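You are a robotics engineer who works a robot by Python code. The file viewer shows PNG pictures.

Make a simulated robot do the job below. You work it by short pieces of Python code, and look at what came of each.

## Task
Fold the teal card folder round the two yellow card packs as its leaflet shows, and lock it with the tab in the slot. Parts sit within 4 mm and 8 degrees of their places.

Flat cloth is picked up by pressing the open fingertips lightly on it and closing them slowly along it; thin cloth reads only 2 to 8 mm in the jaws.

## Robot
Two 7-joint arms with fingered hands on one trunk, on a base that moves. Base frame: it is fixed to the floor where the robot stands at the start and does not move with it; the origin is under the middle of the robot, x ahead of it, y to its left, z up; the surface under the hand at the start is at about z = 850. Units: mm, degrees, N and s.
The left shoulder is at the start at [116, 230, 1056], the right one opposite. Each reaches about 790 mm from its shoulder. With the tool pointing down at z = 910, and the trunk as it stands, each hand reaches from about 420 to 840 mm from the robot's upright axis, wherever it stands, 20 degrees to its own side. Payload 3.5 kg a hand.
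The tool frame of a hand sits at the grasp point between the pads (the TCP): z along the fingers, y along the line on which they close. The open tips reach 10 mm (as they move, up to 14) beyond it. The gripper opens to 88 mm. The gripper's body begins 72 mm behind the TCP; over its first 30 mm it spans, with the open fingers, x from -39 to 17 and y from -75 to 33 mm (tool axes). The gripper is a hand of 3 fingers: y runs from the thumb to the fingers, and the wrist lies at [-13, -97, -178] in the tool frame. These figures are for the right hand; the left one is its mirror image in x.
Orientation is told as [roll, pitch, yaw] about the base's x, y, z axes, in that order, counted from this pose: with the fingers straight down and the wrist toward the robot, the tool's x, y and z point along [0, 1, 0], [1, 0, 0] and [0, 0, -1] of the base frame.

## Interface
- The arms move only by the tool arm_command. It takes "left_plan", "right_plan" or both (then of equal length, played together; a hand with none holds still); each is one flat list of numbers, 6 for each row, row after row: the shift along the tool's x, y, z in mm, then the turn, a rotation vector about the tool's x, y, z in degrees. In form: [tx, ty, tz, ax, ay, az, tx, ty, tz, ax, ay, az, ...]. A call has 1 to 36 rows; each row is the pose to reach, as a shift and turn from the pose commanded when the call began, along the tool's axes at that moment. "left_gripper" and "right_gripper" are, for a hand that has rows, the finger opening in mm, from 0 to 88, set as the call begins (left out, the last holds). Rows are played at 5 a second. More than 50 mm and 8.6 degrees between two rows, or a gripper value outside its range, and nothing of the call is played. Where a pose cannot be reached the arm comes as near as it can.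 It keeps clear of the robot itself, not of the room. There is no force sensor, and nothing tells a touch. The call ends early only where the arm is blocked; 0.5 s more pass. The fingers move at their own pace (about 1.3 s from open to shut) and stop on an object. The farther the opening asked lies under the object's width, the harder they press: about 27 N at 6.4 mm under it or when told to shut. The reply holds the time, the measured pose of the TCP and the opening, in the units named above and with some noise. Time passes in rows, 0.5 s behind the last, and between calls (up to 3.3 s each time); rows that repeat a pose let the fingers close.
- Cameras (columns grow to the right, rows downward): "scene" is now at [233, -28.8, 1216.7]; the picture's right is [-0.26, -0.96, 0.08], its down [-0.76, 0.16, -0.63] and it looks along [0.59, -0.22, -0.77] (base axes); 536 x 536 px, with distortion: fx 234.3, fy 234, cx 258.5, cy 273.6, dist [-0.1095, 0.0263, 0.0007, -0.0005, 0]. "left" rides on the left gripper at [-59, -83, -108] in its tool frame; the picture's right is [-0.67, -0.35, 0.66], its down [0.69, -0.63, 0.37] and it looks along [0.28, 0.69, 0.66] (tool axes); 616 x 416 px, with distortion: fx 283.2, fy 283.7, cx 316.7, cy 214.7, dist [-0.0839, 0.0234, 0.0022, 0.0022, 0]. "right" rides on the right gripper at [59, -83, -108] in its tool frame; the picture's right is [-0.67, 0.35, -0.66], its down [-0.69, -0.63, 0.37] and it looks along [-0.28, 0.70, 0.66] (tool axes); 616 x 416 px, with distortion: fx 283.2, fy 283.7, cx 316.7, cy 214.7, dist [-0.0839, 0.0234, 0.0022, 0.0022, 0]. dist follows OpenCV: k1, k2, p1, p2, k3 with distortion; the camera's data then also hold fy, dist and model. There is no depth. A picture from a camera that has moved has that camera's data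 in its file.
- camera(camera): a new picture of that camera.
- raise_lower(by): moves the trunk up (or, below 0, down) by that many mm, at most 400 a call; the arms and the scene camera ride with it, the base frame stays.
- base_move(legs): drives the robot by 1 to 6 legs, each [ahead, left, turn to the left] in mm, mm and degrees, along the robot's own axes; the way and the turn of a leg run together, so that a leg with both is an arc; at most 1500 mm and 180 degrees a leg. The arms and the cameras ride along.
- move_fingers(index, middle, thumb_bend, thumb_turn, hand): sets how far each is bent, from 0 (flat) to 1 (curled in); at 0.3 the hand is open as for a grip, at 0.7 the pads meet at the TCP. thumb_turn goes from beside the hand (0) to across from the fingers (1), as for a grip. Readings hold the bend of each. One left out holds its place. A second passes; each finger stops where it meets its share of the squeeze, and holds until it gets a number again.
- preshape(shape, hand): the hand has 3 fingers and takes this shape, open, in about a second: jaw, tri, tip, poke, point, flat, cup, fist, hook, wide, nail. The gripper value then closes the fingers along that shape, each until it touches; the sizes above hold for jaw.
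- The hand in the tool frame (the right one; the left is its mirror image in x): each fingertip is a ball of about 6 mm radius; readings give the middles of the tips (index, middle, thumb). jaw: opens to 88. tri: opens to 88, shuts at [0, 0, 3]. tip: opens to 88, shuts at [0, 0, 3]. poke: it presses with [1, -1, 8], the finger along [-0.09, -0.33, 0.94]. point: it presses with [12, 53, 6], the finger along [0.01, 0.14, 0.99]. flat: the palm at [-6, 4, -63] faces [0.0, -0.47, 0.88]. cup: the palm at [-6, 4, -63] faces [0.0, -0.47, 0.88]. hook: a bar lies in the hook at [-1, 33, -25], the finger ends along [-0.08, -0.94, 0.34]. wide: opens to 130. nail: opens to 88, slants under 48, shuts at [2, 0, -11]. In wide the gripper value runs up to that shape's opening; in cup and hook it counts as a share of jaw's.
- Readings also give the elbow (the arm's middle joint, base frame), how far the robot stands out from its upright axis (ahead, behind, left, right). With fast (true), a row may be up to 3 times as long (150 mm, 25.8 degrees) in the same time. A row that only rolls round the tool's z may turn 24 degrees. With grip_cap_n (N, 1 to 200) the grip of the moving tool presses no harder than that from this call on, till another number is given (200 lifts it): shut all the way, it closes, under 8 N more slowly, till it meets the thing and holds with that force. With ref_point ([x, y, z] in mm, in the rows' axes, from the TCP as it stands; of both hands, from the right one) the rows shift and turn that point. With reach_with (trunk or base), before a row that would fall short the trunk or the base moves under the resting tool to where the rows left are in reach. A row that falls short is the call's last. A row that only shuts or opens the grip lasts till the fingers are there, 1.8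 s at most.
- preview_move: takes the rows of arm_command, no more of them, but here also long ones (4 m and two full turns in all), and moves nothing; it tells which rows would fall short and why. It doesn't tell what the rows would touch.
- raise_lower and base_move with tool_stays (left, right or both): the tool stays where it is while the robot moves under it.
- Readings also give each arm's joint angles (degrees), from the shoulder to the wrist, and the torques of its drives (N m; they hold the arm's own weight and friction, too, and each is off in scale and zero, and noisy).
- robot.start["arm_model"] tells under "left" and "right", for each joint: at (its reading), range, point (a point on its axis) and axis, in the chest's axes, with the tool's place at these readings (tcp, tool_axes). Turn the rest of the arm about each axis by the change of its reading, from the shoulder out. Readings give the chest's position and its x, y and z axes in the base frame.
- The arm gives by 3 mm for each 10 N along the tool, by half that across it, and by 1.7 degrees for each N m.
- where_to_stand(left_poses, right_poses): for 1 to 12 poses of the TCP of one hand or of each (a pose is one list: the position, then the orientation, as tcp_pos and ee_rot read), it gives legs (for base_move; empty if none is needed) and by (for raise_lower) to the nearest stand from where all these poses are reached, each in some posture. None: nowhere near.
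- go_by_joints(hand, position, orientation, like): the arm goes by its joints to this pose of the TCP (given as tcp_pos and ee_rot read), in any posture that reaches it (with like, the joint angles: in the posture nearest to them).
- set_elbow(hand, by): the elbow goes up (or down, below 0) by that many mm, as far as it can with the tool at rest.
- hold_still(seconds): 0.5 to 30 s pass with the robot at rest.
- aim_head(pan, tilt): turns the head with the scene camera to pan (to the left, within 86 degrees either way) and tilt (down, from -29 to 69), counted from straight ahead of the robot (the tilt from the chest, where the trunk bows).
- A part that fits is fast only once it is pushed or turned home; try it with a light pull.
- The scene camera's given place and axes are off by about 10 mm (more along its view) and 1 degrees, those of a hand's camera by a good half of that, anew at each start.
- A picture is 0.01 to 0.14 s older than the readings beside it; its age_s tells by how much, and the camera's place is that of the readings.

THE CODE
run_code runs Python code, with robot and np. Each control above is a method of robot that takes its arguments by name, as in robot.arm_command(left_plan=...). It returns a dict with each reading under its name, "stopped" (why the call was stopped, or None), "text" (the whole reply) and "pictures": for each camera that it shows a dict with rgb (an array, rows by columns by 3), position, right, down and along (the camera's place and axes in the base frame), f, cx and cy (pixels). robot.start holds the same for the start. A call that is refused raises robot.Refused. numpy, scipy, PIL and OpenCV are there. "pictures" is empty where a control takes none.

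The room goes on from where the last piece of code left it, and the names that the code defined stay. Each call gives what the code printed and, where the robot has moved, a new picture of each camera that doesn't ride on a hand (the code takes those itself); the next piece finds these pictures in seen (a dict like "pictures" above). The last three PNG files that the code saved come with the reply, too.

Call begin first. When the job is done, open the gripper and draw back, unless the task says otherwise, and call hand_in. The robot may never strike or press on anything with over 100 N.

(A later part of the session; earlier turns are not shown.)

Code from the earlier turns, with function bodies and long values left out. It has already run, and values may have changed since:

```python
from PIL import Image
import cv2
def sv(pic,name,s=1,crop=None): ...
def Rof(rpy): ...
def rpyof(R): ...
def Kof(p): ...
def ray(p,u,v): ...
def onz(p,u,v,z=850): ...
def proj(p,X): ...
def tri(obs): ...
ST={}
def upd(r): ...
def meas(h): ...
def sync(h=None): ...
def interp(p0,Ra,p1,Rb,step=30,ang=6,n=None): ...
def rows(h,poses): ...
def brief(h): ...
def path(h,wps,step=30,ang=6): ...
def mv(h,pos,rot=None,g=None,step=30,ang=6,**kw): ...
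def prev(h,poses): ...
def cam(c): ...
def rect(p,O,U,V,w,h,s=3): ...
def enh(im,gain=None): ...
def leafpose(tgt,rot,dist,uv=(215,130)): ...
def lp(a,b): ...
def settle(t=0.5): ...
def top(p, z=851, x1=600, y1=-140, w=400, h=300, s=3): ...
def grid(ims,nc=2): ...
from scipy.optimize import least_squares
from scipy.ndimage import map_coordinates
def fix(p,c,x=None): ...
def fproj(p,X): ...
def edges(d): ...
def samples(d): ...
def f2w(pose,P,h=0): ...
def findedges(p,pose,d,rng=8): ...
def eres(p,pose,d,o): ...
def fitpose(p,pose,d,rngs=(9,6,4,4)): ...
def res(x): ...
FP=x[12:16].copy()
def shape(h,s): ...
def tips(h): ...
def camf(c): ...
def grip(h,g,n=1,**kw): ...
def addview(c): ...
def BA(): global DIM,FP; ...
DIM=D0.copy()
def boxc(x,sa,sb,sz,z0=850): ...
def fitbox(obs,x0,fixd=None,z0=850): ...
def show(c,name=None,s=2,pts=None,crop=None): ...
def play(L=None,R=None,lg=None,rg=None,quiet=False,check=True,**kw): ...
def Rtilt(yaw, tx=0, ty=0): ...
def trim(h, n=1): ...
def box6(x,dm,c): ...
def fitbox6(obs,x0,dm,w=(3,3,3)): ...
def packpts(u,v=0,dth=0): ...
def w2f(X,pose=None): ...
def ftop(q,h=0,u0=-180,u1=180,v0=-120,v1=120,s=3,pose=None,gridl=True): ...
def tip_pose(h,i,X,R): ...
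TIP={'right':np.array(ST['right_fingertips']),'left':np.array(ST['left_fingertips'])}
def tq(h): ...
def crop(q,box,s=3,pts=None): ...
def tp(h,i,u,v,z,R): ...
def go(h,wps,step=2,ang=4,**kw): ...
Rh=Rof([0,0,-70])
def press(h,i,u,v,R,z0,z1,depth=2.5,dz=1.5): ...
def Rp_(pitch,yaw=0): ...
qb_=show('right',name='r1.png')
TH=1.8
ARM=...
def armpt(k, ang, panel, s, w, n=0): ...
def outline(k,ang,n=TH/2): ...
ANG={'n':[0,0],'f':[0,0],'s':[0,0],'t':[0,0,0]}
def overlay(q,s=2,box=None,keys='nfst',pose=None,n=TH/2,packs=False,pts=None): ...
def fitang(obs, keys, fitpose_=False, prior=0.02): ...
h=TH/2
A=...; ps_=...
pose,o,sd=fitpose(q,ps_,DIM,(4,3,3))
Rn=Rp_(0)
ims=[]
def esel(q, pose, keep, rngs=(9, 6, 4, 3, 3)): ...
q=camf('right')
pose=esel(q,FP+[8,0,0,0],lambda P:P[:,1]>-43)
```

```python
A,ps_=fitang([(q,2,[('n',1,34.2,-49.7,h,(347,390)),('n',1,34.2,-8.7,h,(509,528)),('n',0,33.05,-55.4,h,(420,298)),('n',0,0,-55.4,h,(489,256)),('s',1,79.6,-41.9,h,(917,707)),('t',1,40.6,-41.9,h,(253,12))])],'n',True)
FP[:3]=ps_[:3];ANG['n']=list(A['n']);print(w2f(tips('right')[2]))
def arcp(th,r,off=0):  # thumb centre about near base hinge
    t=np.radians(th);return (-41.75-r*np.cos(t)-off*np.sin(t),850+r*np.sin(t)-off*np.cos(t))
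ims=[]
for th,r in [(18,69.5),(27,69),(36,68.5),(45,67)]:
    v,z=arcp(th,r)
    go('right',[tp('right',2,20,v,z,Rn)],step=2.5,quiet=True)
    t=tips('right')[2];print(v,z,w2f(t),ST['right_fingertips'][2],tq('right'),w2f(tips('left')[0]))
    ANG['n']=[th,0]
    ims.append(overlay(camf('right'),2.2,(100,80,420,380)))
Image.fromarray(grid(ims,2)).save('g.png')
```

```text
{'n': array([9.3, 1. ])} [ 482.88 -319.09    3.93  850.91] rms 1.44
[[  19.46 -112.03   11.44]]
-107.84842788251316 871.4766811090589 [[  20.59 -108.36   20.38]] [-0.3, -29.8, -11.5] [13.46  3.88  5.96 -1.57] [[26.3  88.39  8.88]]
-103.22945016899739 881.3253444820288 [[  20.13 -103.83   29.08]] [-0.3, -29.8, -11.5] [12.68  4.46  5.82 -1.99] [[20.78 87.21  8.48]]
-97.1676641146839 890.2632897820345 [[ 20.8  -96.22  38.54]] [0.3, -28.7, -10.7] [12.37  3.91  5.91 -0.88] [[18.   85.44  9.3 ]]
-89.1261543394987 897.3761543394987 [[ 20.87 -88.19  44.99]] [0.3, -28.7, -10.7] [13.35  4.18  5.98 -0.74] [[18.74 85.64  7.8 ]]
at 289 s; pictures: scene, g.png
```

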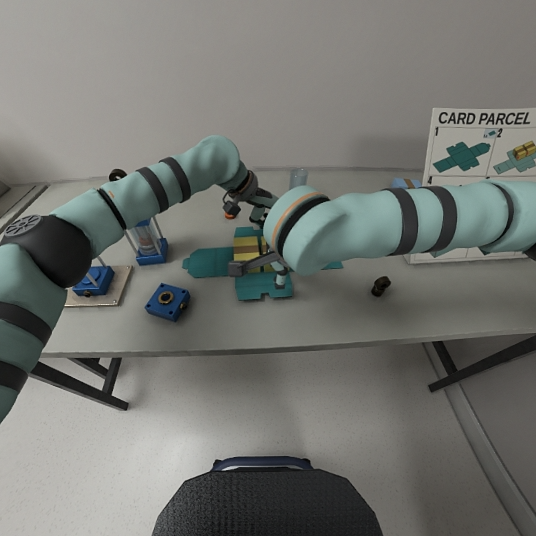

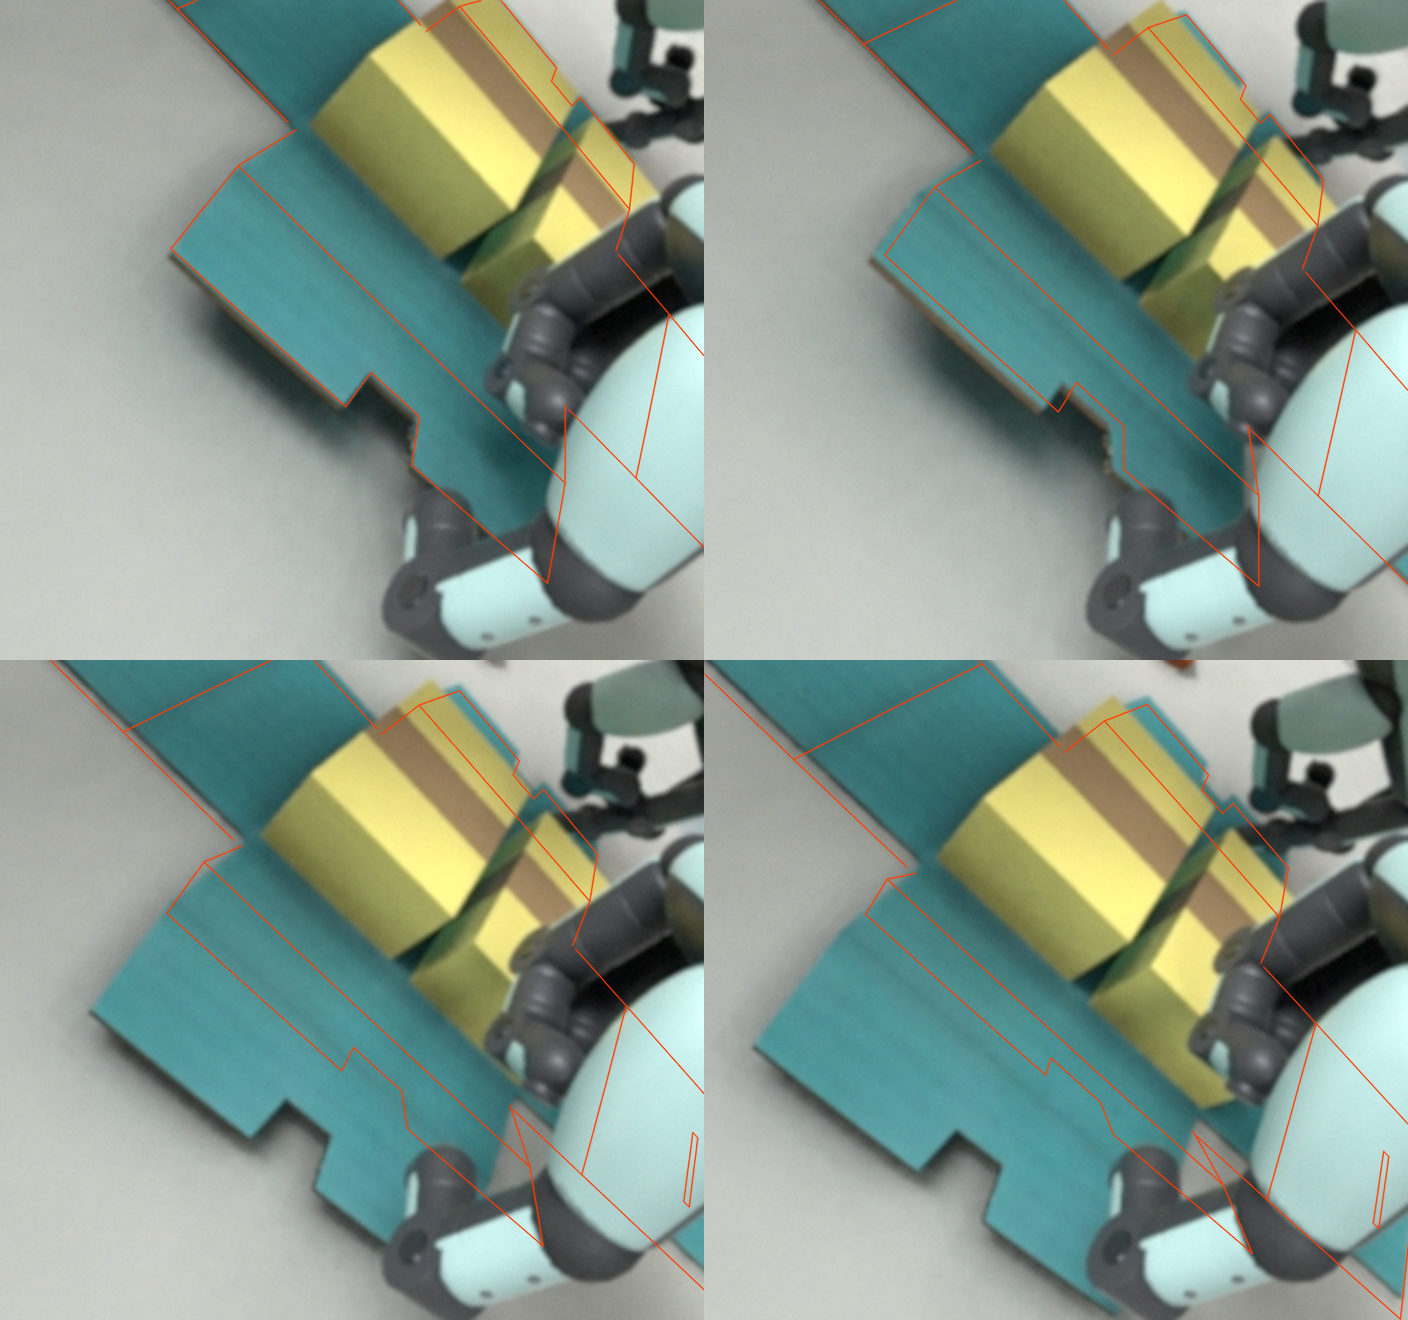

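```python
def segs(keys,A):
    # list of (k,panel,(s0,w0),(s1,w1),(ns,nw)) outline pieces
    E=[]
    for k in keys:
        for t in(1,-1):
            if k in 'nf':
                E+=[(k,0,(0,t*55.4),(33.05,t*55.4),(0,t)),(k,1,(0,t*55.4),(34.2,t*49.7),(0,t)),(k,1,(34.2,t*49.7),(34.2,t*8.7),(1,0))]
            elif k=='s':
                E+=[(k,0,(0,t*41.9),(35,t*41.9),(0,t)),(k,1,(0,t*41.9),(79.6,t*41.9),(0,t)),(k,1,(79.6,t*41.9),(79.6,0),(1,0))]
            else:
                E+=[(k,0,(0,t*41.9),(38,t*41.9),(0,t)),(k,1,(0,t*41.9),(40.6,t*41.9),(0,t)),(k,1,(40.6,t*41.9),(57.2,t*25.3),(.7,t*.7)),(k,1,(57.2,t*25.3),(57.2,t*15.5),(1,0)),(k,2,(13,t*11),(13,0),(1,0))]
    S=[]
    for k,p,a,b,n in E:
        L=np.hypot(*np.subtract(a,b));m=min(3/L,.5);c=max(1,int(L/5))
        for t in(np.linspace(m,1-m,c) if c>1 else [.5]): S.append((k,p,a[0]+t*(b[0]-a[0]),a[1]+t*(b[1]-a[1]),*n))
    return S
def face(q,pose,k,ang,p):
    a=f2w(pose,armpt(k,ang,p,5,0,0))[0];b=f2w(pose,armpt(k,ang,p,5,0,1))[0]
    d=q['position']-a;return float((b-a)@d/np.linalg.norm(d))
def autofit(qs,keys='nfst',free='',pose=True,rngs=(6,4,3,2.5),prior=0.03,apply=True,minface=0.25):
    global FP
    A={k:np.array(v,float) for k,v in ANG.items()};ps_=FP.copy();S=segs(keys,A)
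    for rg in rngs:
        O=[];ts=np.arange(-rg,rg+.01,.2)
        for q in qs:
            im=q['rgb'].astype(float);Rr,G,B=im[...,0],im[...,1],im[...,2]
            for k,p,s,w,ns_,nw in S:
                fc=face(q,ps_,k,A[k],p)
                if abs(fc)<minface: continue
                n=np.sign(fc)*TH/2
                a=f2w(ps_,armpt(k,A[k],p,s,w,n))[0];b=f2w(ps_,armpt(k,A[k],p,s+ns_,w+nw,n))[0]
                if (a-q['position'])@q['along']<20: continue
                uv=fproj(q,a+ts[:,None]*(b-a))
                if uv.min()<3 or uv[:,0].max()>im.shape[1]-4 or uv[:,1].max()>im.shape[0]-4: continue
                r_,g_,b_=[map_coordinates(c,uv[:,::-1].T,order=1) for c in(Rr,G,B)]
                T=(g_+b_)/2-r_;Ti,To=T[:3].mean(),T[-3:].mean()
                if not(r_[:3].mean()<0.55*g_[:3].mean() and Ti>14 and To<0.3*Ti and To>-0.5*Ti and r_[-3:].mean()>0.85*g_[-3:].mean() and g_[-3:].mean()>45): continue
                mid=(Ti+To)/2;j=np.where((T[:-1]>mid)&(T[1:]<=mid))[0]
                if len(j)!=1: continue
                j=j[0];f=(T[j]-mid)/(T[j]-T[j+1]);O.append((q,k,p,s,w,ns_,nw,n,uv[j]+f*(uv[j+1]-uv[j])))
        x0=np.concatenate([A[k] for k in free]+[ps_[:3] if pose else np.zeros(0)])
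        def unpack(x):
            B_=dict(A);i=0
            for k in free: B_[k]=x[i:i+len(A[k])];i+=len(A[k])
            return B_,(np.r_[x[i:i+3],FP[3]] if pose else ps_)
        def res(x):
            B_,pp=unpack(x);o=[]
            for q,k,p,s,w,ns_,nw,n,uv in O:
                ab=fproj(q,f2w(pp,[armpt(k,B_[k],p,s,w,n),armpt(k,B_[k],p,s-nw,w+ns_,n)]));t=ab[1]-ab[0];t/=np.linalg.norm(t);e=uv-ab[0];o.append(e[0]*t[1]-e[1]*t[0])
            return np.r_[o,(x-x0)*prior]
        r=least_squares(res,x0,loss='soft_l1',f_scale=.5,max_nfev=15);A,ps_=unpack(r.x)
    from collections import Counter
    print({k:np.round(A[k],1) for k in free},ps_,'rms',round(float(np.std(r.fun[:len(O)])),2),dict(Counter(o[1]+str(o[2]) for o in O)))
    if apply:
        FP=np.array(ps_)
        for k in free: ANG[k]=list(A[k])
ANG['n']=[7,0]
go('right',[tp('right',2,20,-135,897,Rn)],step=8,quiet=True);settle()
q=camf('right');ql=camf('left')
autofit([q],'nst','n')
Image.fromarray(overlay(q)).save('r.png');Image.fromarray(overlay(ql)).save('l.png')
print(w2f(tips('left')[0]))
```

```text
{'n': array([ 8.9, -2.4])} [ 488.92 -316.64    4.81  850.91] rms 0.17 {'n1': 12, 'n0': 6, 't0': 10, 't1': 23}
[[21.27 78.33  7.2 ]]
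at 291 s; pictures: scene, r.png, l.png
```

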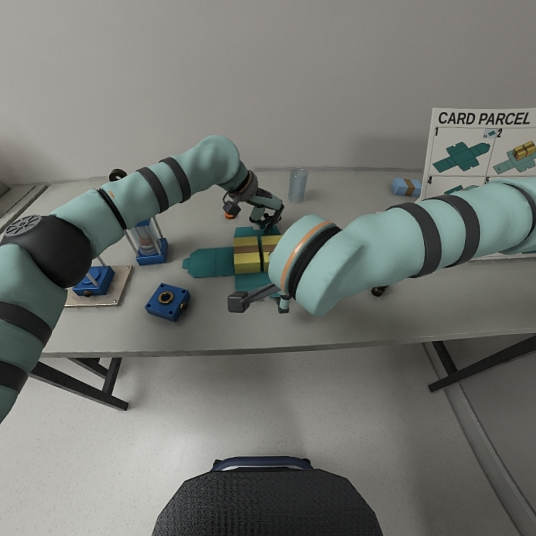

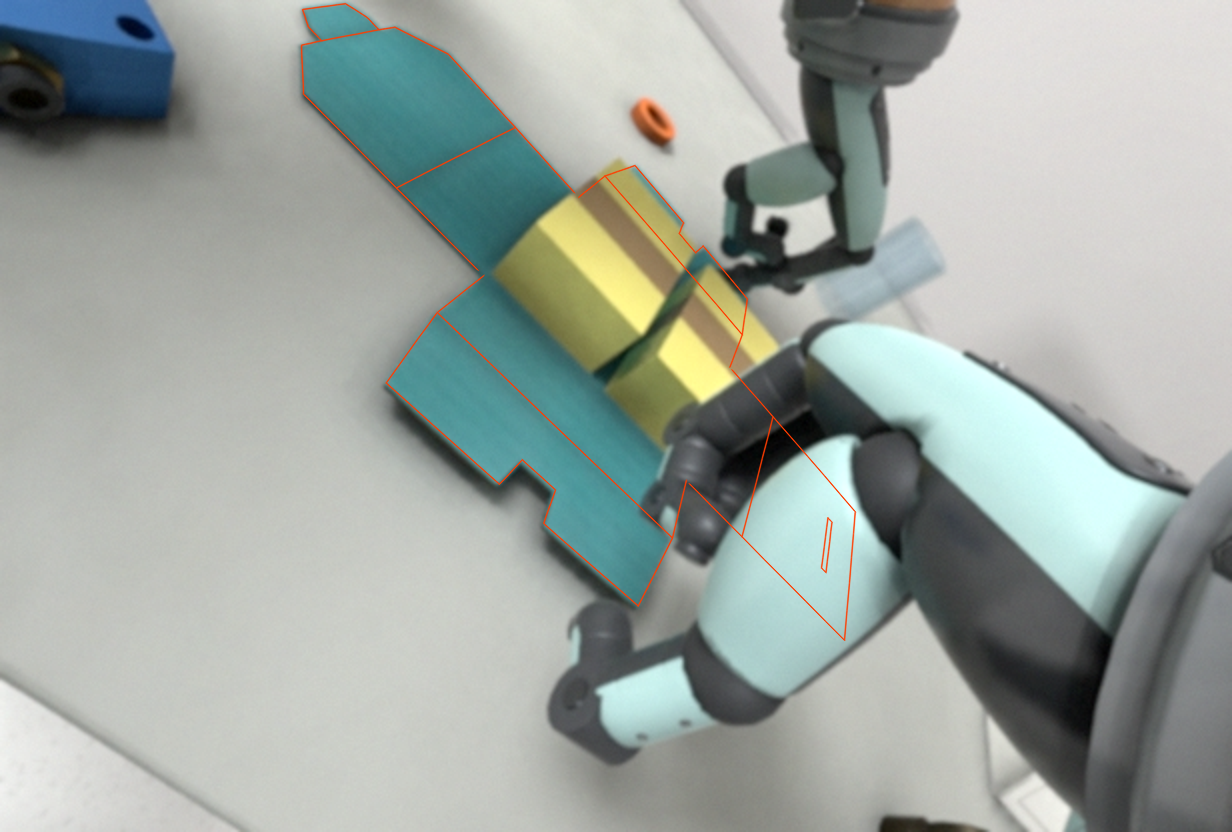

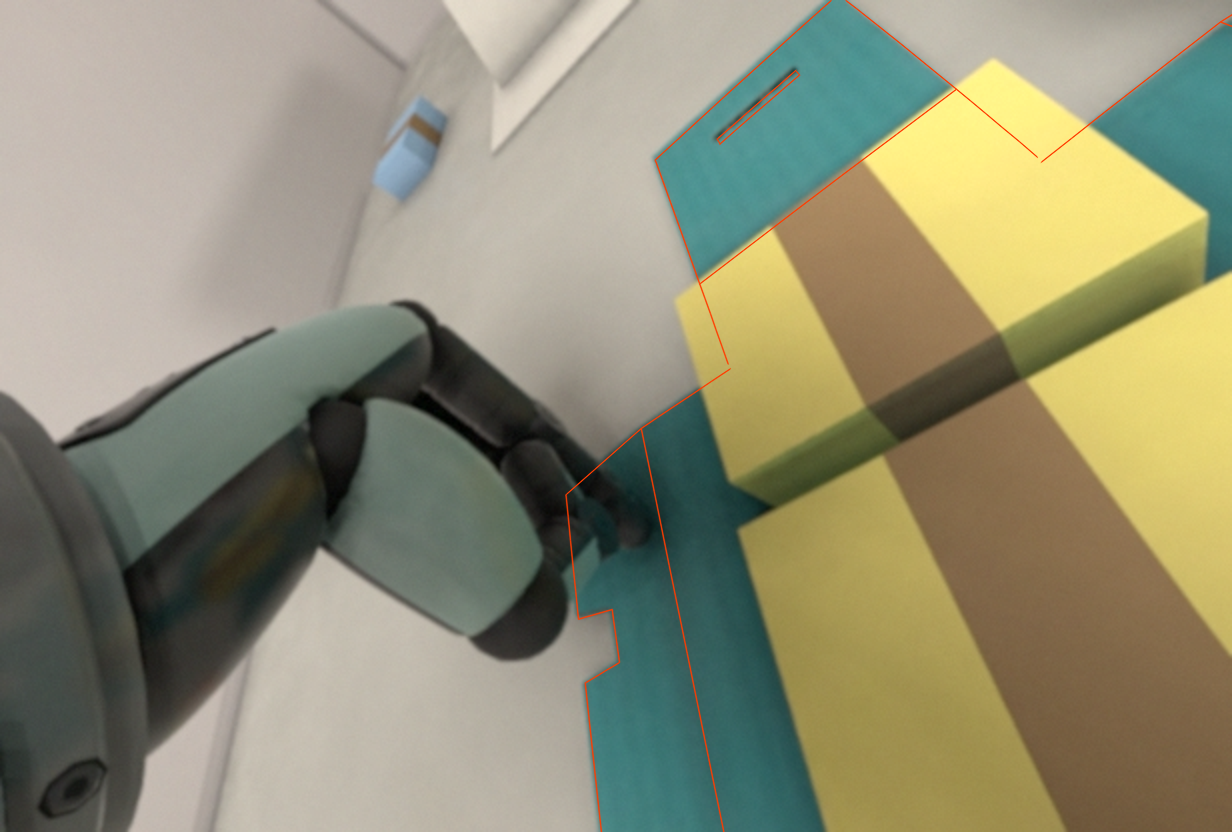

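```python
go('left',[tp('left',0,22,80,866,Rh),tp('left',0,24,95,866,Rh)],step=5,quiet=True)
go('left',[tp('left',0,24,95,851,Rh)],step=3,quiet=True); print(w2f(tips('left')[0]),tq('left'),ST['left_fingertips'])
Rn=Rp_(0)
go('right',[tp('right',2,20,-124,864,Rn)],step=6,quiet=True); settle(); print(w2f(tips('right')[2]),tq('right'))
ims=[]
for v,z in [(-113,863.5),(-109,863.5),(-107.5,868),(-105,873),(-101,877),(-95,881)]:
    go('right',[tp('right',2,20,v,z,Rn)],step=2,quiet=True)
    t=tips('right')[2];print(v,z,w2f(t),ST['right_fingertips'][2],tq('right'),w2f(tips('left')[0]))
    q=camf('right');ims.append(overlay(q,1.7,(100,80,420,380)))
Image.fromarray(grid(ims,3)).save('g.png')
```

```text
[[24.23 94.73  7.88]] [6.91 1.7  1.14 1.9 ] [[-2.2, 0.3, 2.0], [8.0, -2.3, -38.7], [-5.3, -1.9, -35.0]]
[[  18.9  -123.71   12.09]] [12.48  3.98  5.99 -0.69]
-113 863.5 [[  17.62 -113.12   11.59]] [1.0, -29.1, -10.7] [13.42  4.32  6.32 -0.64] [[22.41 94.6   7.48]]
-109 863.5 [[  18.08 -111.57   13.59]] [1.3, -30.4, -11.9] [12.93  4.52  6.27 -2.2 ] [[22.41 94.6   6.18]]
-107.5 868 [[  17.28 -110.32   17.43]] [1.3, -30.4, -11.9] [13.22  4.77  6.39 -1.98] [[23.56 94.76  6.58]]
-105 873 [[  18.17 -108.95   19.38]] [1.1, -31.4, -10.4] [13.73  5.72  6.27 -2.96] [[24.29 95.25  7.39]]
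-101 877 [[  17.47 -106.     24.13]] [0.5, -32.0, -9.5] [13.41  5.96  5.99 -3.01] [[26.68 95.6   7.2 ]]
-95 881 [[ 20.67 -99.52  28.44]] [0.5, -32.0, -9.5] [13.17  5.84  5.49 -3.83] [[26.83 96.    6.51]]
at 304 s; pictures: scene, g.png
```

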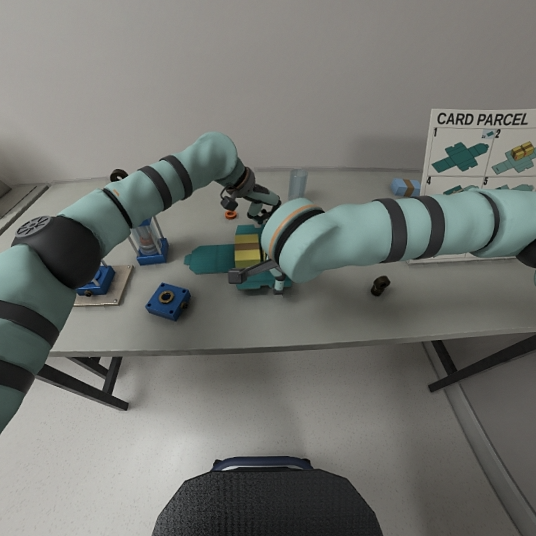

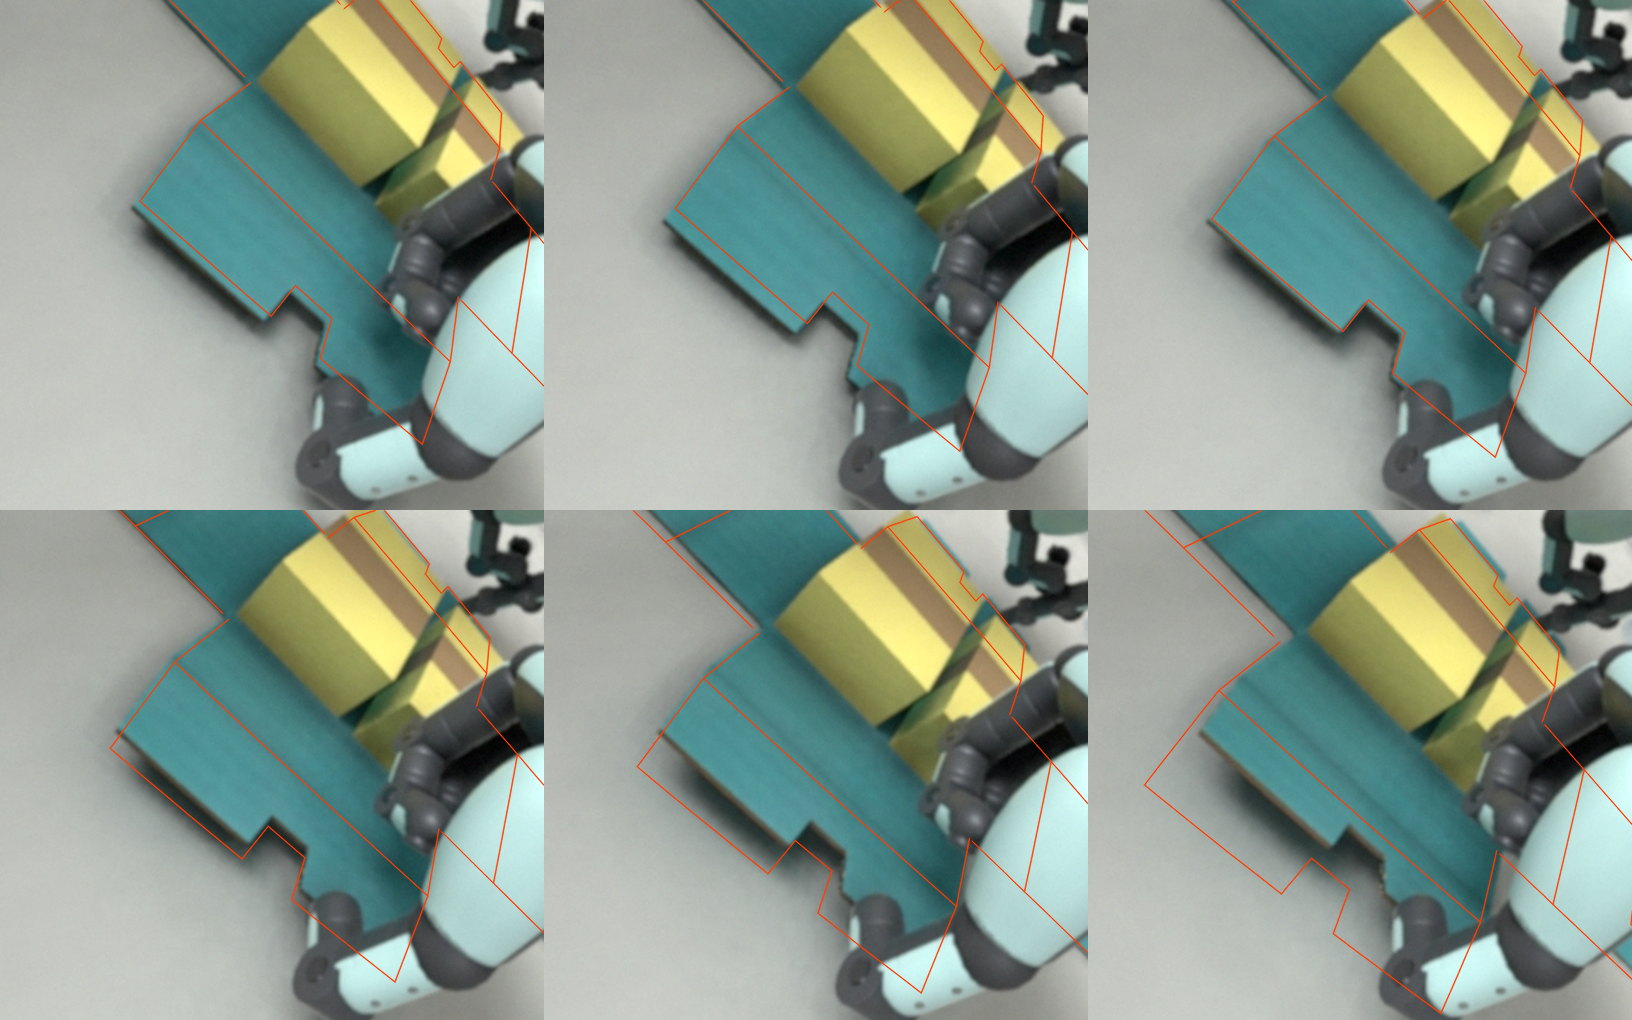

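```python
ANG['n']=[10,25]
FPs=FP.copy();FP[:3]+=[4,0,-2.5]
ql=camf('left')
autofit([q,ql],'nfst','n',rngs=(9,7,5,3,2.5))
Image.fromarray(overlay(q)).save('r.png');Image.fromarray(overlay(ql)).save('l.png')
print(w2f(tips('right')[2]),w2f(tips('left')[0]))
```

```text
{'n': array([11.2, 16.6])} [ 496.94 -318.18    3.99  850.91] rms 0.34 {'n0': 11, 'n1': 8, 's1': 31, 't0': 11, 't1': 23, 'f0': 4, 'f1': 12}
[[  20.   -107.1    28.44]] [[23.35 88.49  6.51]]
at 304 s; pictures: r.png, l.png
```

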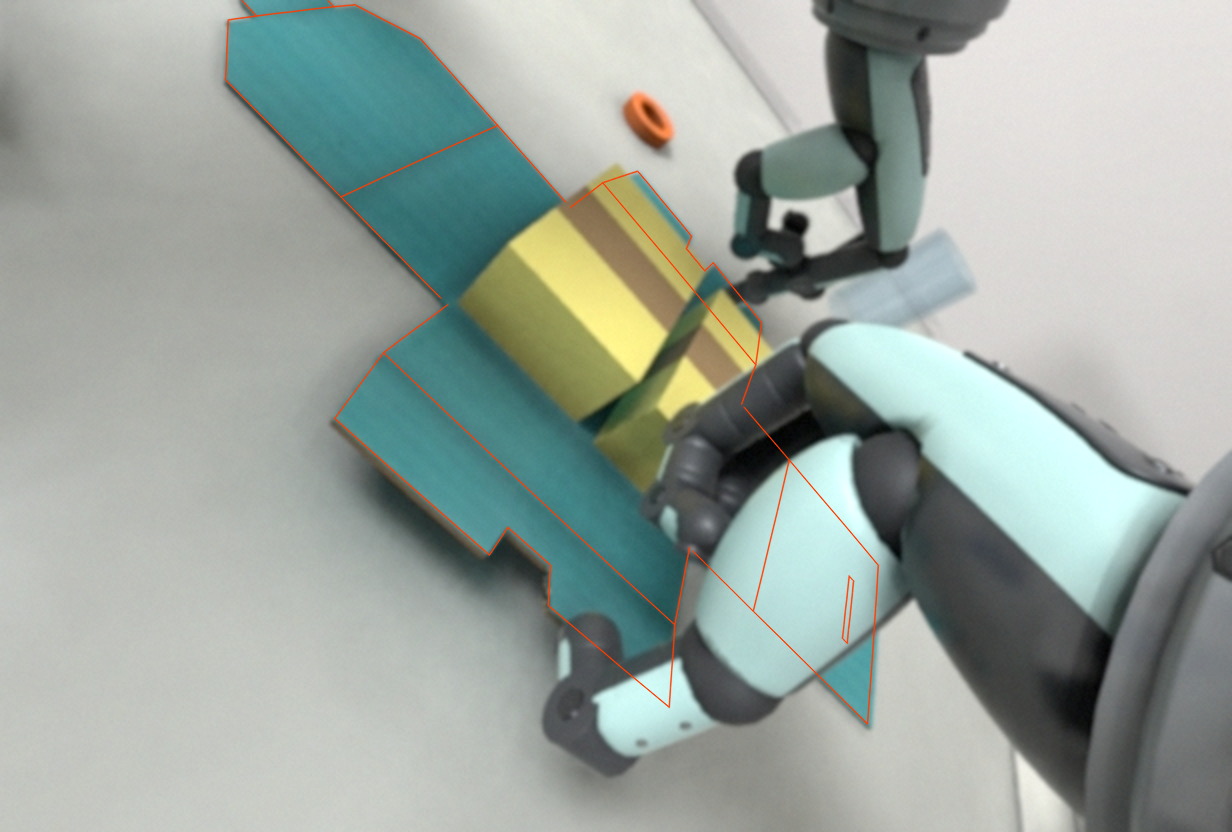

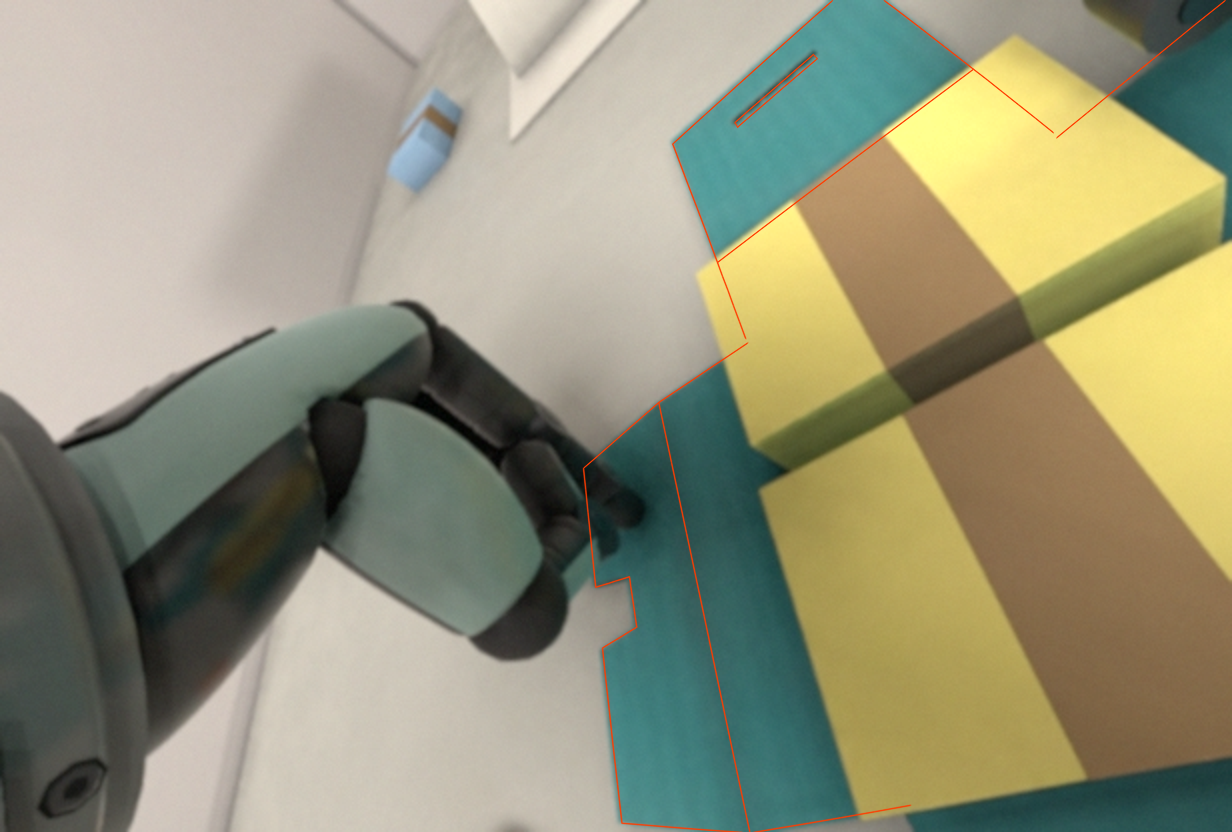

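```python
def hookpt(th,r,pitch,off=(-2.7,6.9)):
    t=np.radians(th);a=np.radians(pitch)
    ov=off[0]*np.cos(a)+off[1]*np.sin(a);oz=-off[0]*np.sin(a)+off[1]*np.cos(a)
    return -41.75-r*np.cos(t)+ov,FP[3]-0.9+r*np.sin(t)+oz
ims=[]
for th,r,pt in [(26,63,3),(34,63.3,8),(43,63.5,14),(52,63.5,20),(60,63.5,26),(67,63.5,30)]:
    v,z=hookpt(th,r,pt)
    go('right',[tp('right',2,20,v,z,Rp_(pt))],step=2.5,ang=2,quiet=True)
    t=tips('right')[2];print(round(v,1),round(z,1),w2f(t),ST['right_fingertips'][2],tq('right'),w2f(tips('left')[0]))
    ANG['n']=[th-9,18]
    q=camf('right');ims.append(overlay(q,1.7,(100,80,420,380)))
Image.fromarray(grid(ims,3)).save('g.png')
```

```text
-100.7 884.7 [[  17.8  -103.67   32.99]] [2.7, -30.6, -9.9] [13.05  5.36  5.43 -2.74] [[23.09 88.52  7.41]]
-95.9 892.6 [[ 20.1  -97.9   43.03]] [0.5, -30.9, -11.2] [13.31  5.04  5.62 -1.98] [[23.97 89.66  6.61]]
-89.1 900.7 [[ 18.47 -91.6   49.99]] [1.2, -30.1, -10.9] [13.21  4.58  5.91 -1.93] [[23.97 89.65  6.61]]
-81.0 907.5 [[ 18.92 -81.55  55.94]] [1.1, -28.6, -10.5] [15.08  3.8   6.17 -1.05] [[22.55 89.47  6.6 ]]
-72.9 912.4 [[ 19.1  -73.23  61.59]] [1.1, -28.6, -10.5] [14.78  4.83  6.2  -0.87] [[22.95 88.76  6.6 ]]
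-65.4 915.8 [[ 19.35 -65.5   64.28]] [1.1, -28.6, -10.5] [14.93  4.93  6.2  -1.11] [[22.74 88.68  6.7 ]]
at 311 s; pictures: scene, g.png
```

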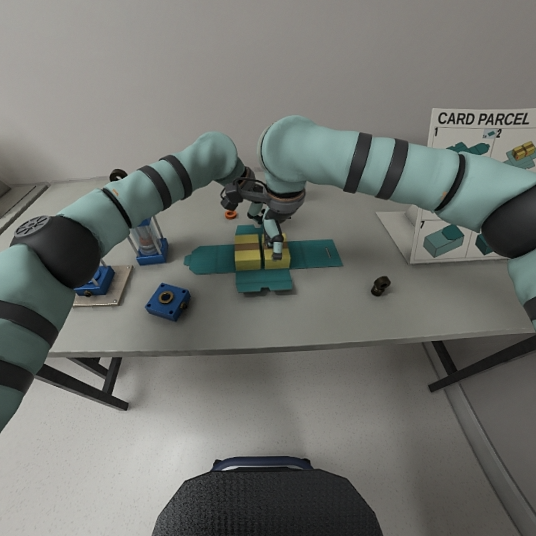

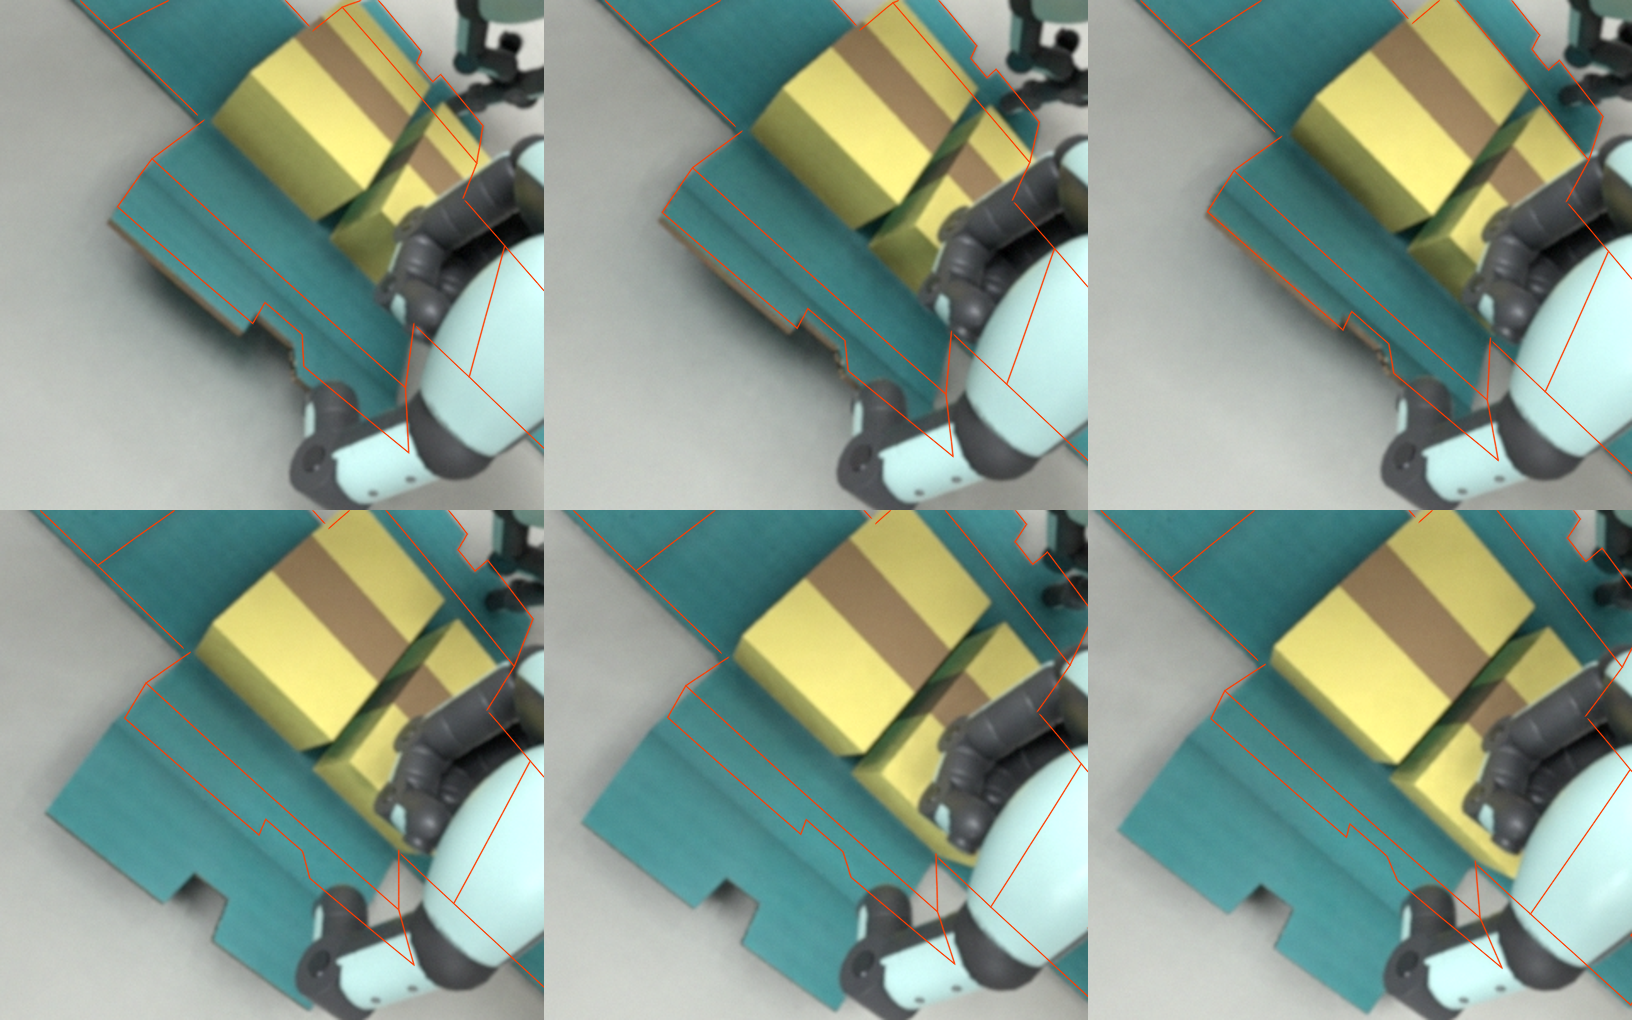

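```python
qhi=q
go('right',[tp('right',2,20,-135,905,Rp_(0))],step=8,quiet=True);settle()
q=camf('right');ql=camf('left');ANG['n']=[10,8]
autofit([q,qhi,ql],'nfst','n',rngs=(8,6,4,3,2.5))
Image.fromarray(overlay(q)).save('r.png')
print(armpt('n',ANG['n'],1,34.2,0,-TH/2))
```

```text
{'n': array([ 8. , 12.1])} [ 495.98 -318.22    3.97  850.91] rms 0.48 {'n0': 20, 'n1': 34, 't0': 26, 't1': 42, 't2': 4, 'f1': 30, 'f0': 7, 's0': 3, 's1': 28}
[   0.   -106.9    14.65]
at 313 s; pictures: scene, r.png
```

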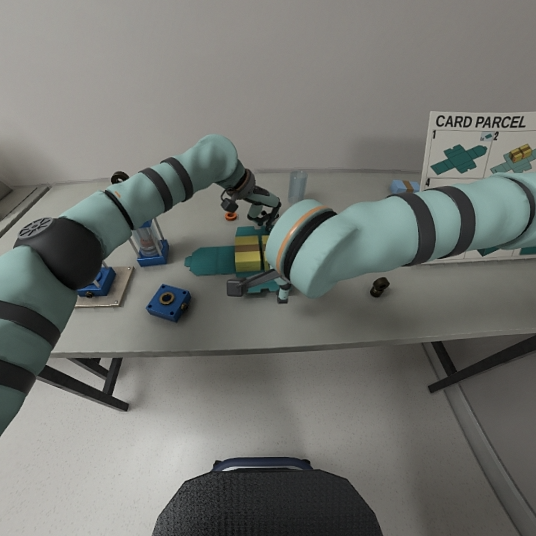

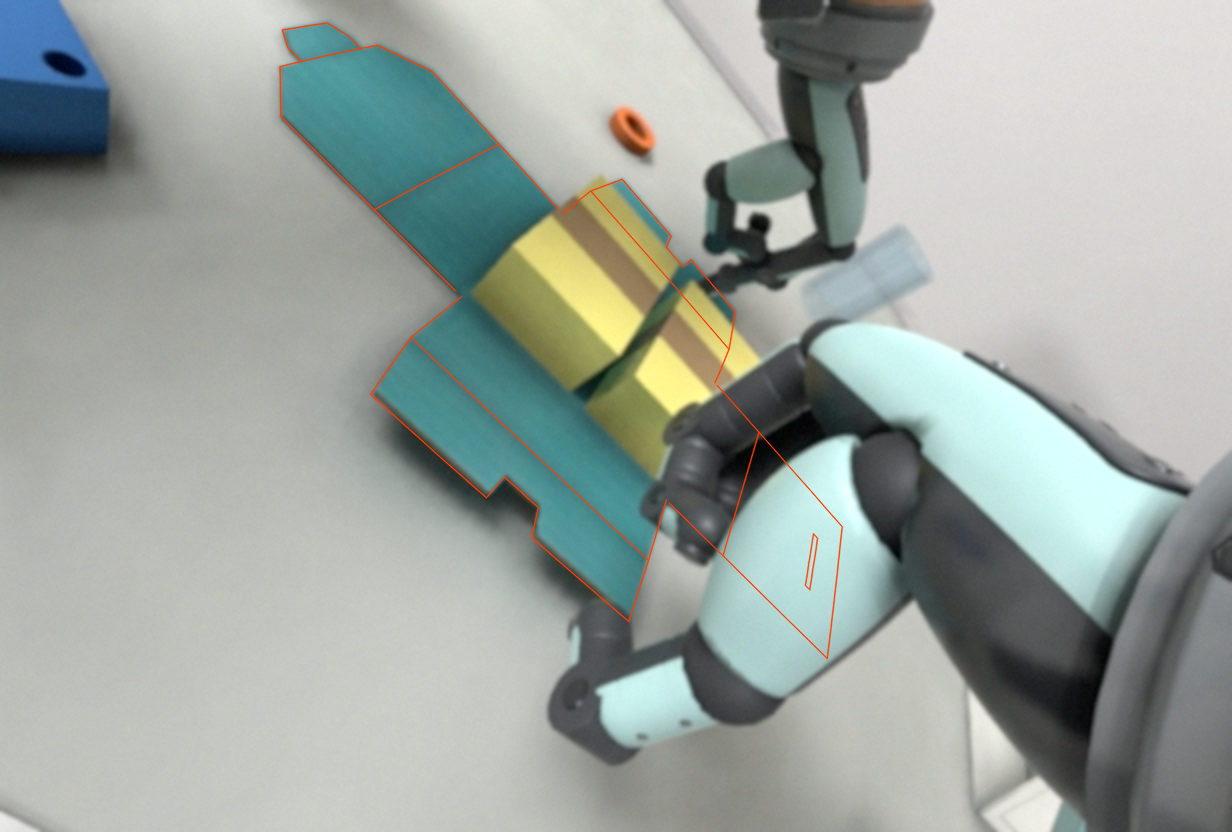

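```python
def np_(th,ph,s=25,off=8.3,k='n'):
    P=armpt(k,[th,ph],1,s,0,-off);return P[1],P[2]+FP[3]
Rn=Rp_(0)
go('right',[tp('right',2,22,-128,880,Rn),tp('right',2,22,-122,857.5,Rn),tp('right',2,22,-104,857.5,Rn)],step=4,quiet=True); print(w2f(tips('right')[2]),tq('right'))
ims=[overlay(camf('right'),1.7,(100,80,420,380))]
for th,ph in [(14,16),(28,21),(42,21),(56,21),(70,21)]:
    v,z=np_(th,ph)
    go('right',[tp('right',2,22,v,z,Rn)],step=3,quiet=True)
    t=tips('right')[2];print(round(v,1),round(z,1),w2f(t),ST['right_fingertips'][2],tq('right'),w2f(tips('left')[0]))
    ANG['n']=[th,ph]
    q=camf('right');ims.append(overlay(q,1.7,(100,80,420,380)))
Image.fromarray(grid(ims,3)).save('g.png')
Image.fromarray(overlay(camf('left'))).save('l.png')
```

```text
[[  21.6  -102.36    5.14]] [12.53  4.27  5.93 -0.4 ]
-99.6 863.3 [[ 21.89 -98.19  11.09]] [-0.1, -29.2, -10.9] [13.65  4.37  6.36 -0.77] [[22.73 89.54  6.7 ]]
-93.6 879.0 [[ 22.19 -93.88  26.64]] [-0.1, -29.2, -10.9] [13.73  4.08  6.27 -1.13] [[22.73 89.54  6.7 ]]
-85.1 890.6 [[ 21.19 -83.8   39.09]] [-0.1, -29.2, -10.9] [14.11  3.66  6.48 -1.28] [[22.62 89.45  6.7 ]]
-73.9 899.9 [[ 21.35 -74.29  48.09]] [-0.1, -29.2, -10.9] [13.9   4.    6.52 -1.15] [[22.63 89.55  6.7 ]]
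-60.9 906.2 [[ 21.45 -62.15  55.74]] [1.3, -29.4, -11.1] [13.62  4.29  6.41 -1.19] [[22.62 89.45  6.7 ]]
at 324 s; pictures: scene, g.png, l.png
```

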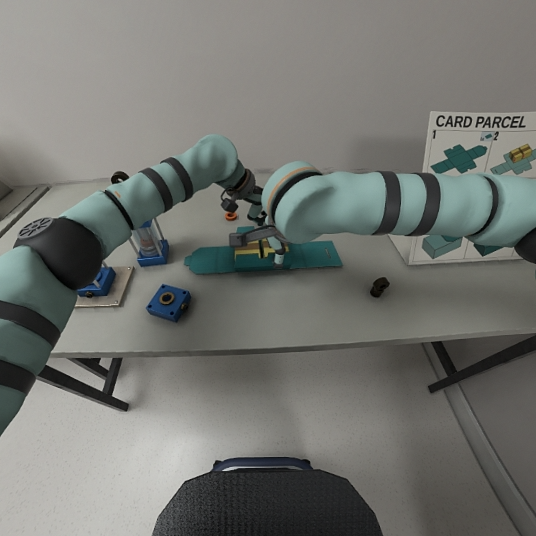

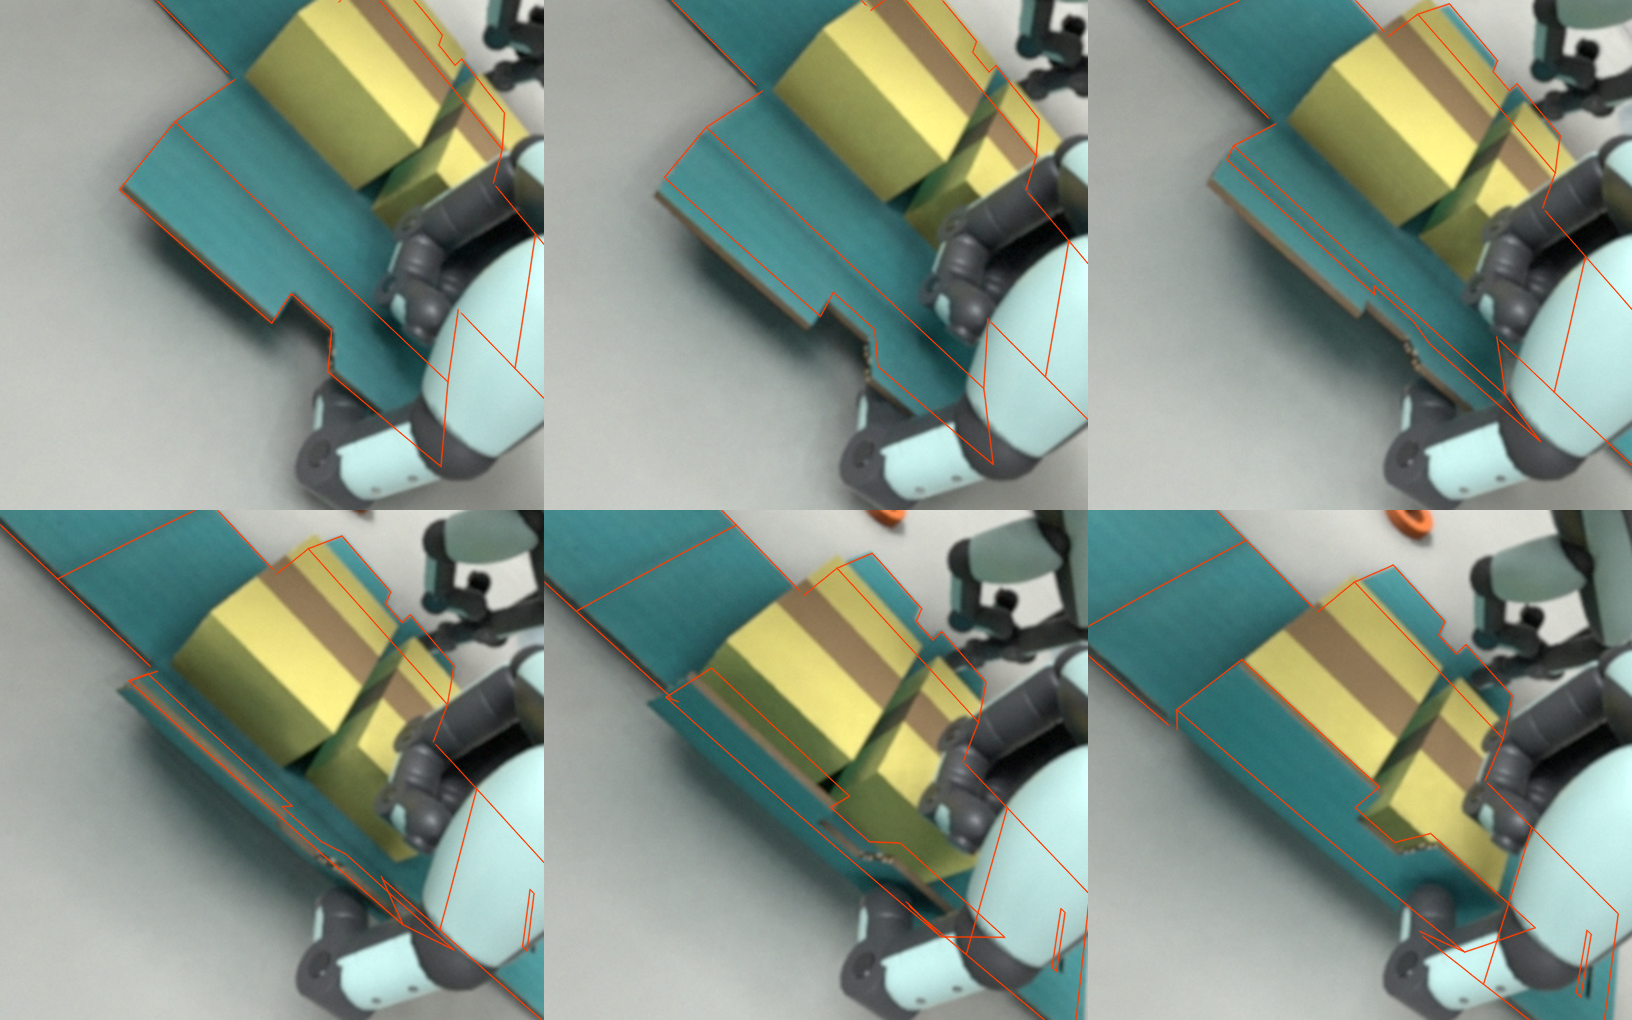

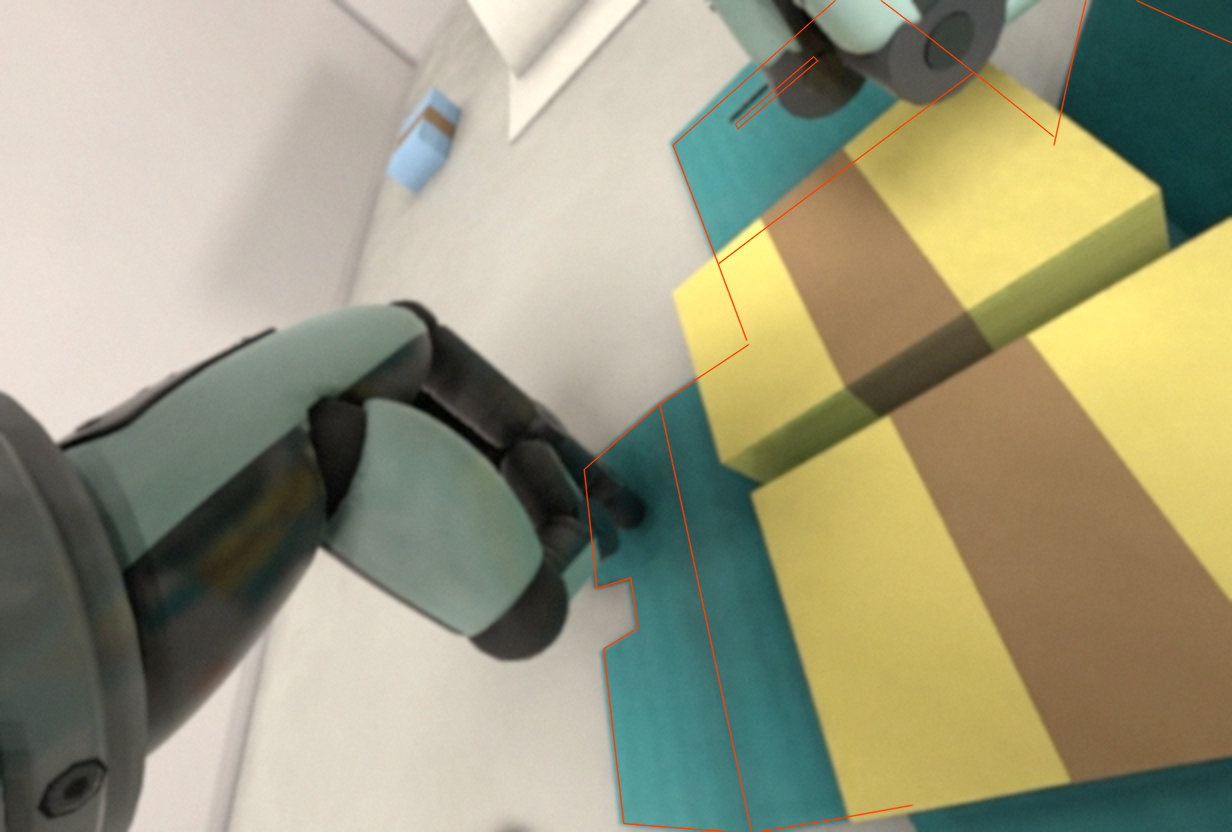

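```python
v,z=np_(40,15)
go('right',[tp('right',2,22,v-6,z+4,Rn),tp('right',2,22,-115,905,Rn),tp('right',2,22,-115,950,Rn)],step=5,quiet=True)
ql=camf('left')
go('right',[(f2w(FP,[[110,-30,130]])[0],Rof([0,18,10]))],step=20,quiet=True); settle()
q=camf('right'); ANG['n']=[45,14]
autofit([q],'nfst','n',rngs=(9,6,4,3,2.5))
Image.fromarray(overlay(q)).save('r.png');Image.fromarray(overlay(ql)).save('l.png')
Image.fromarray(ftop(q,30,-70,70,-60,60,5)).save('g.png')
```

```text
{'n': array([31.9, 21.7])} [ 495.28 -319.      3.93  850.91] rms 0.25 {'n0': 10, 'n1': 28, 'f1': 8, 'f0': 3, 's0': 13, 's1': 35, 't0': 11, 't1': 23}
at 331 s; pictures: scene, r.png, l.png, g.png
```

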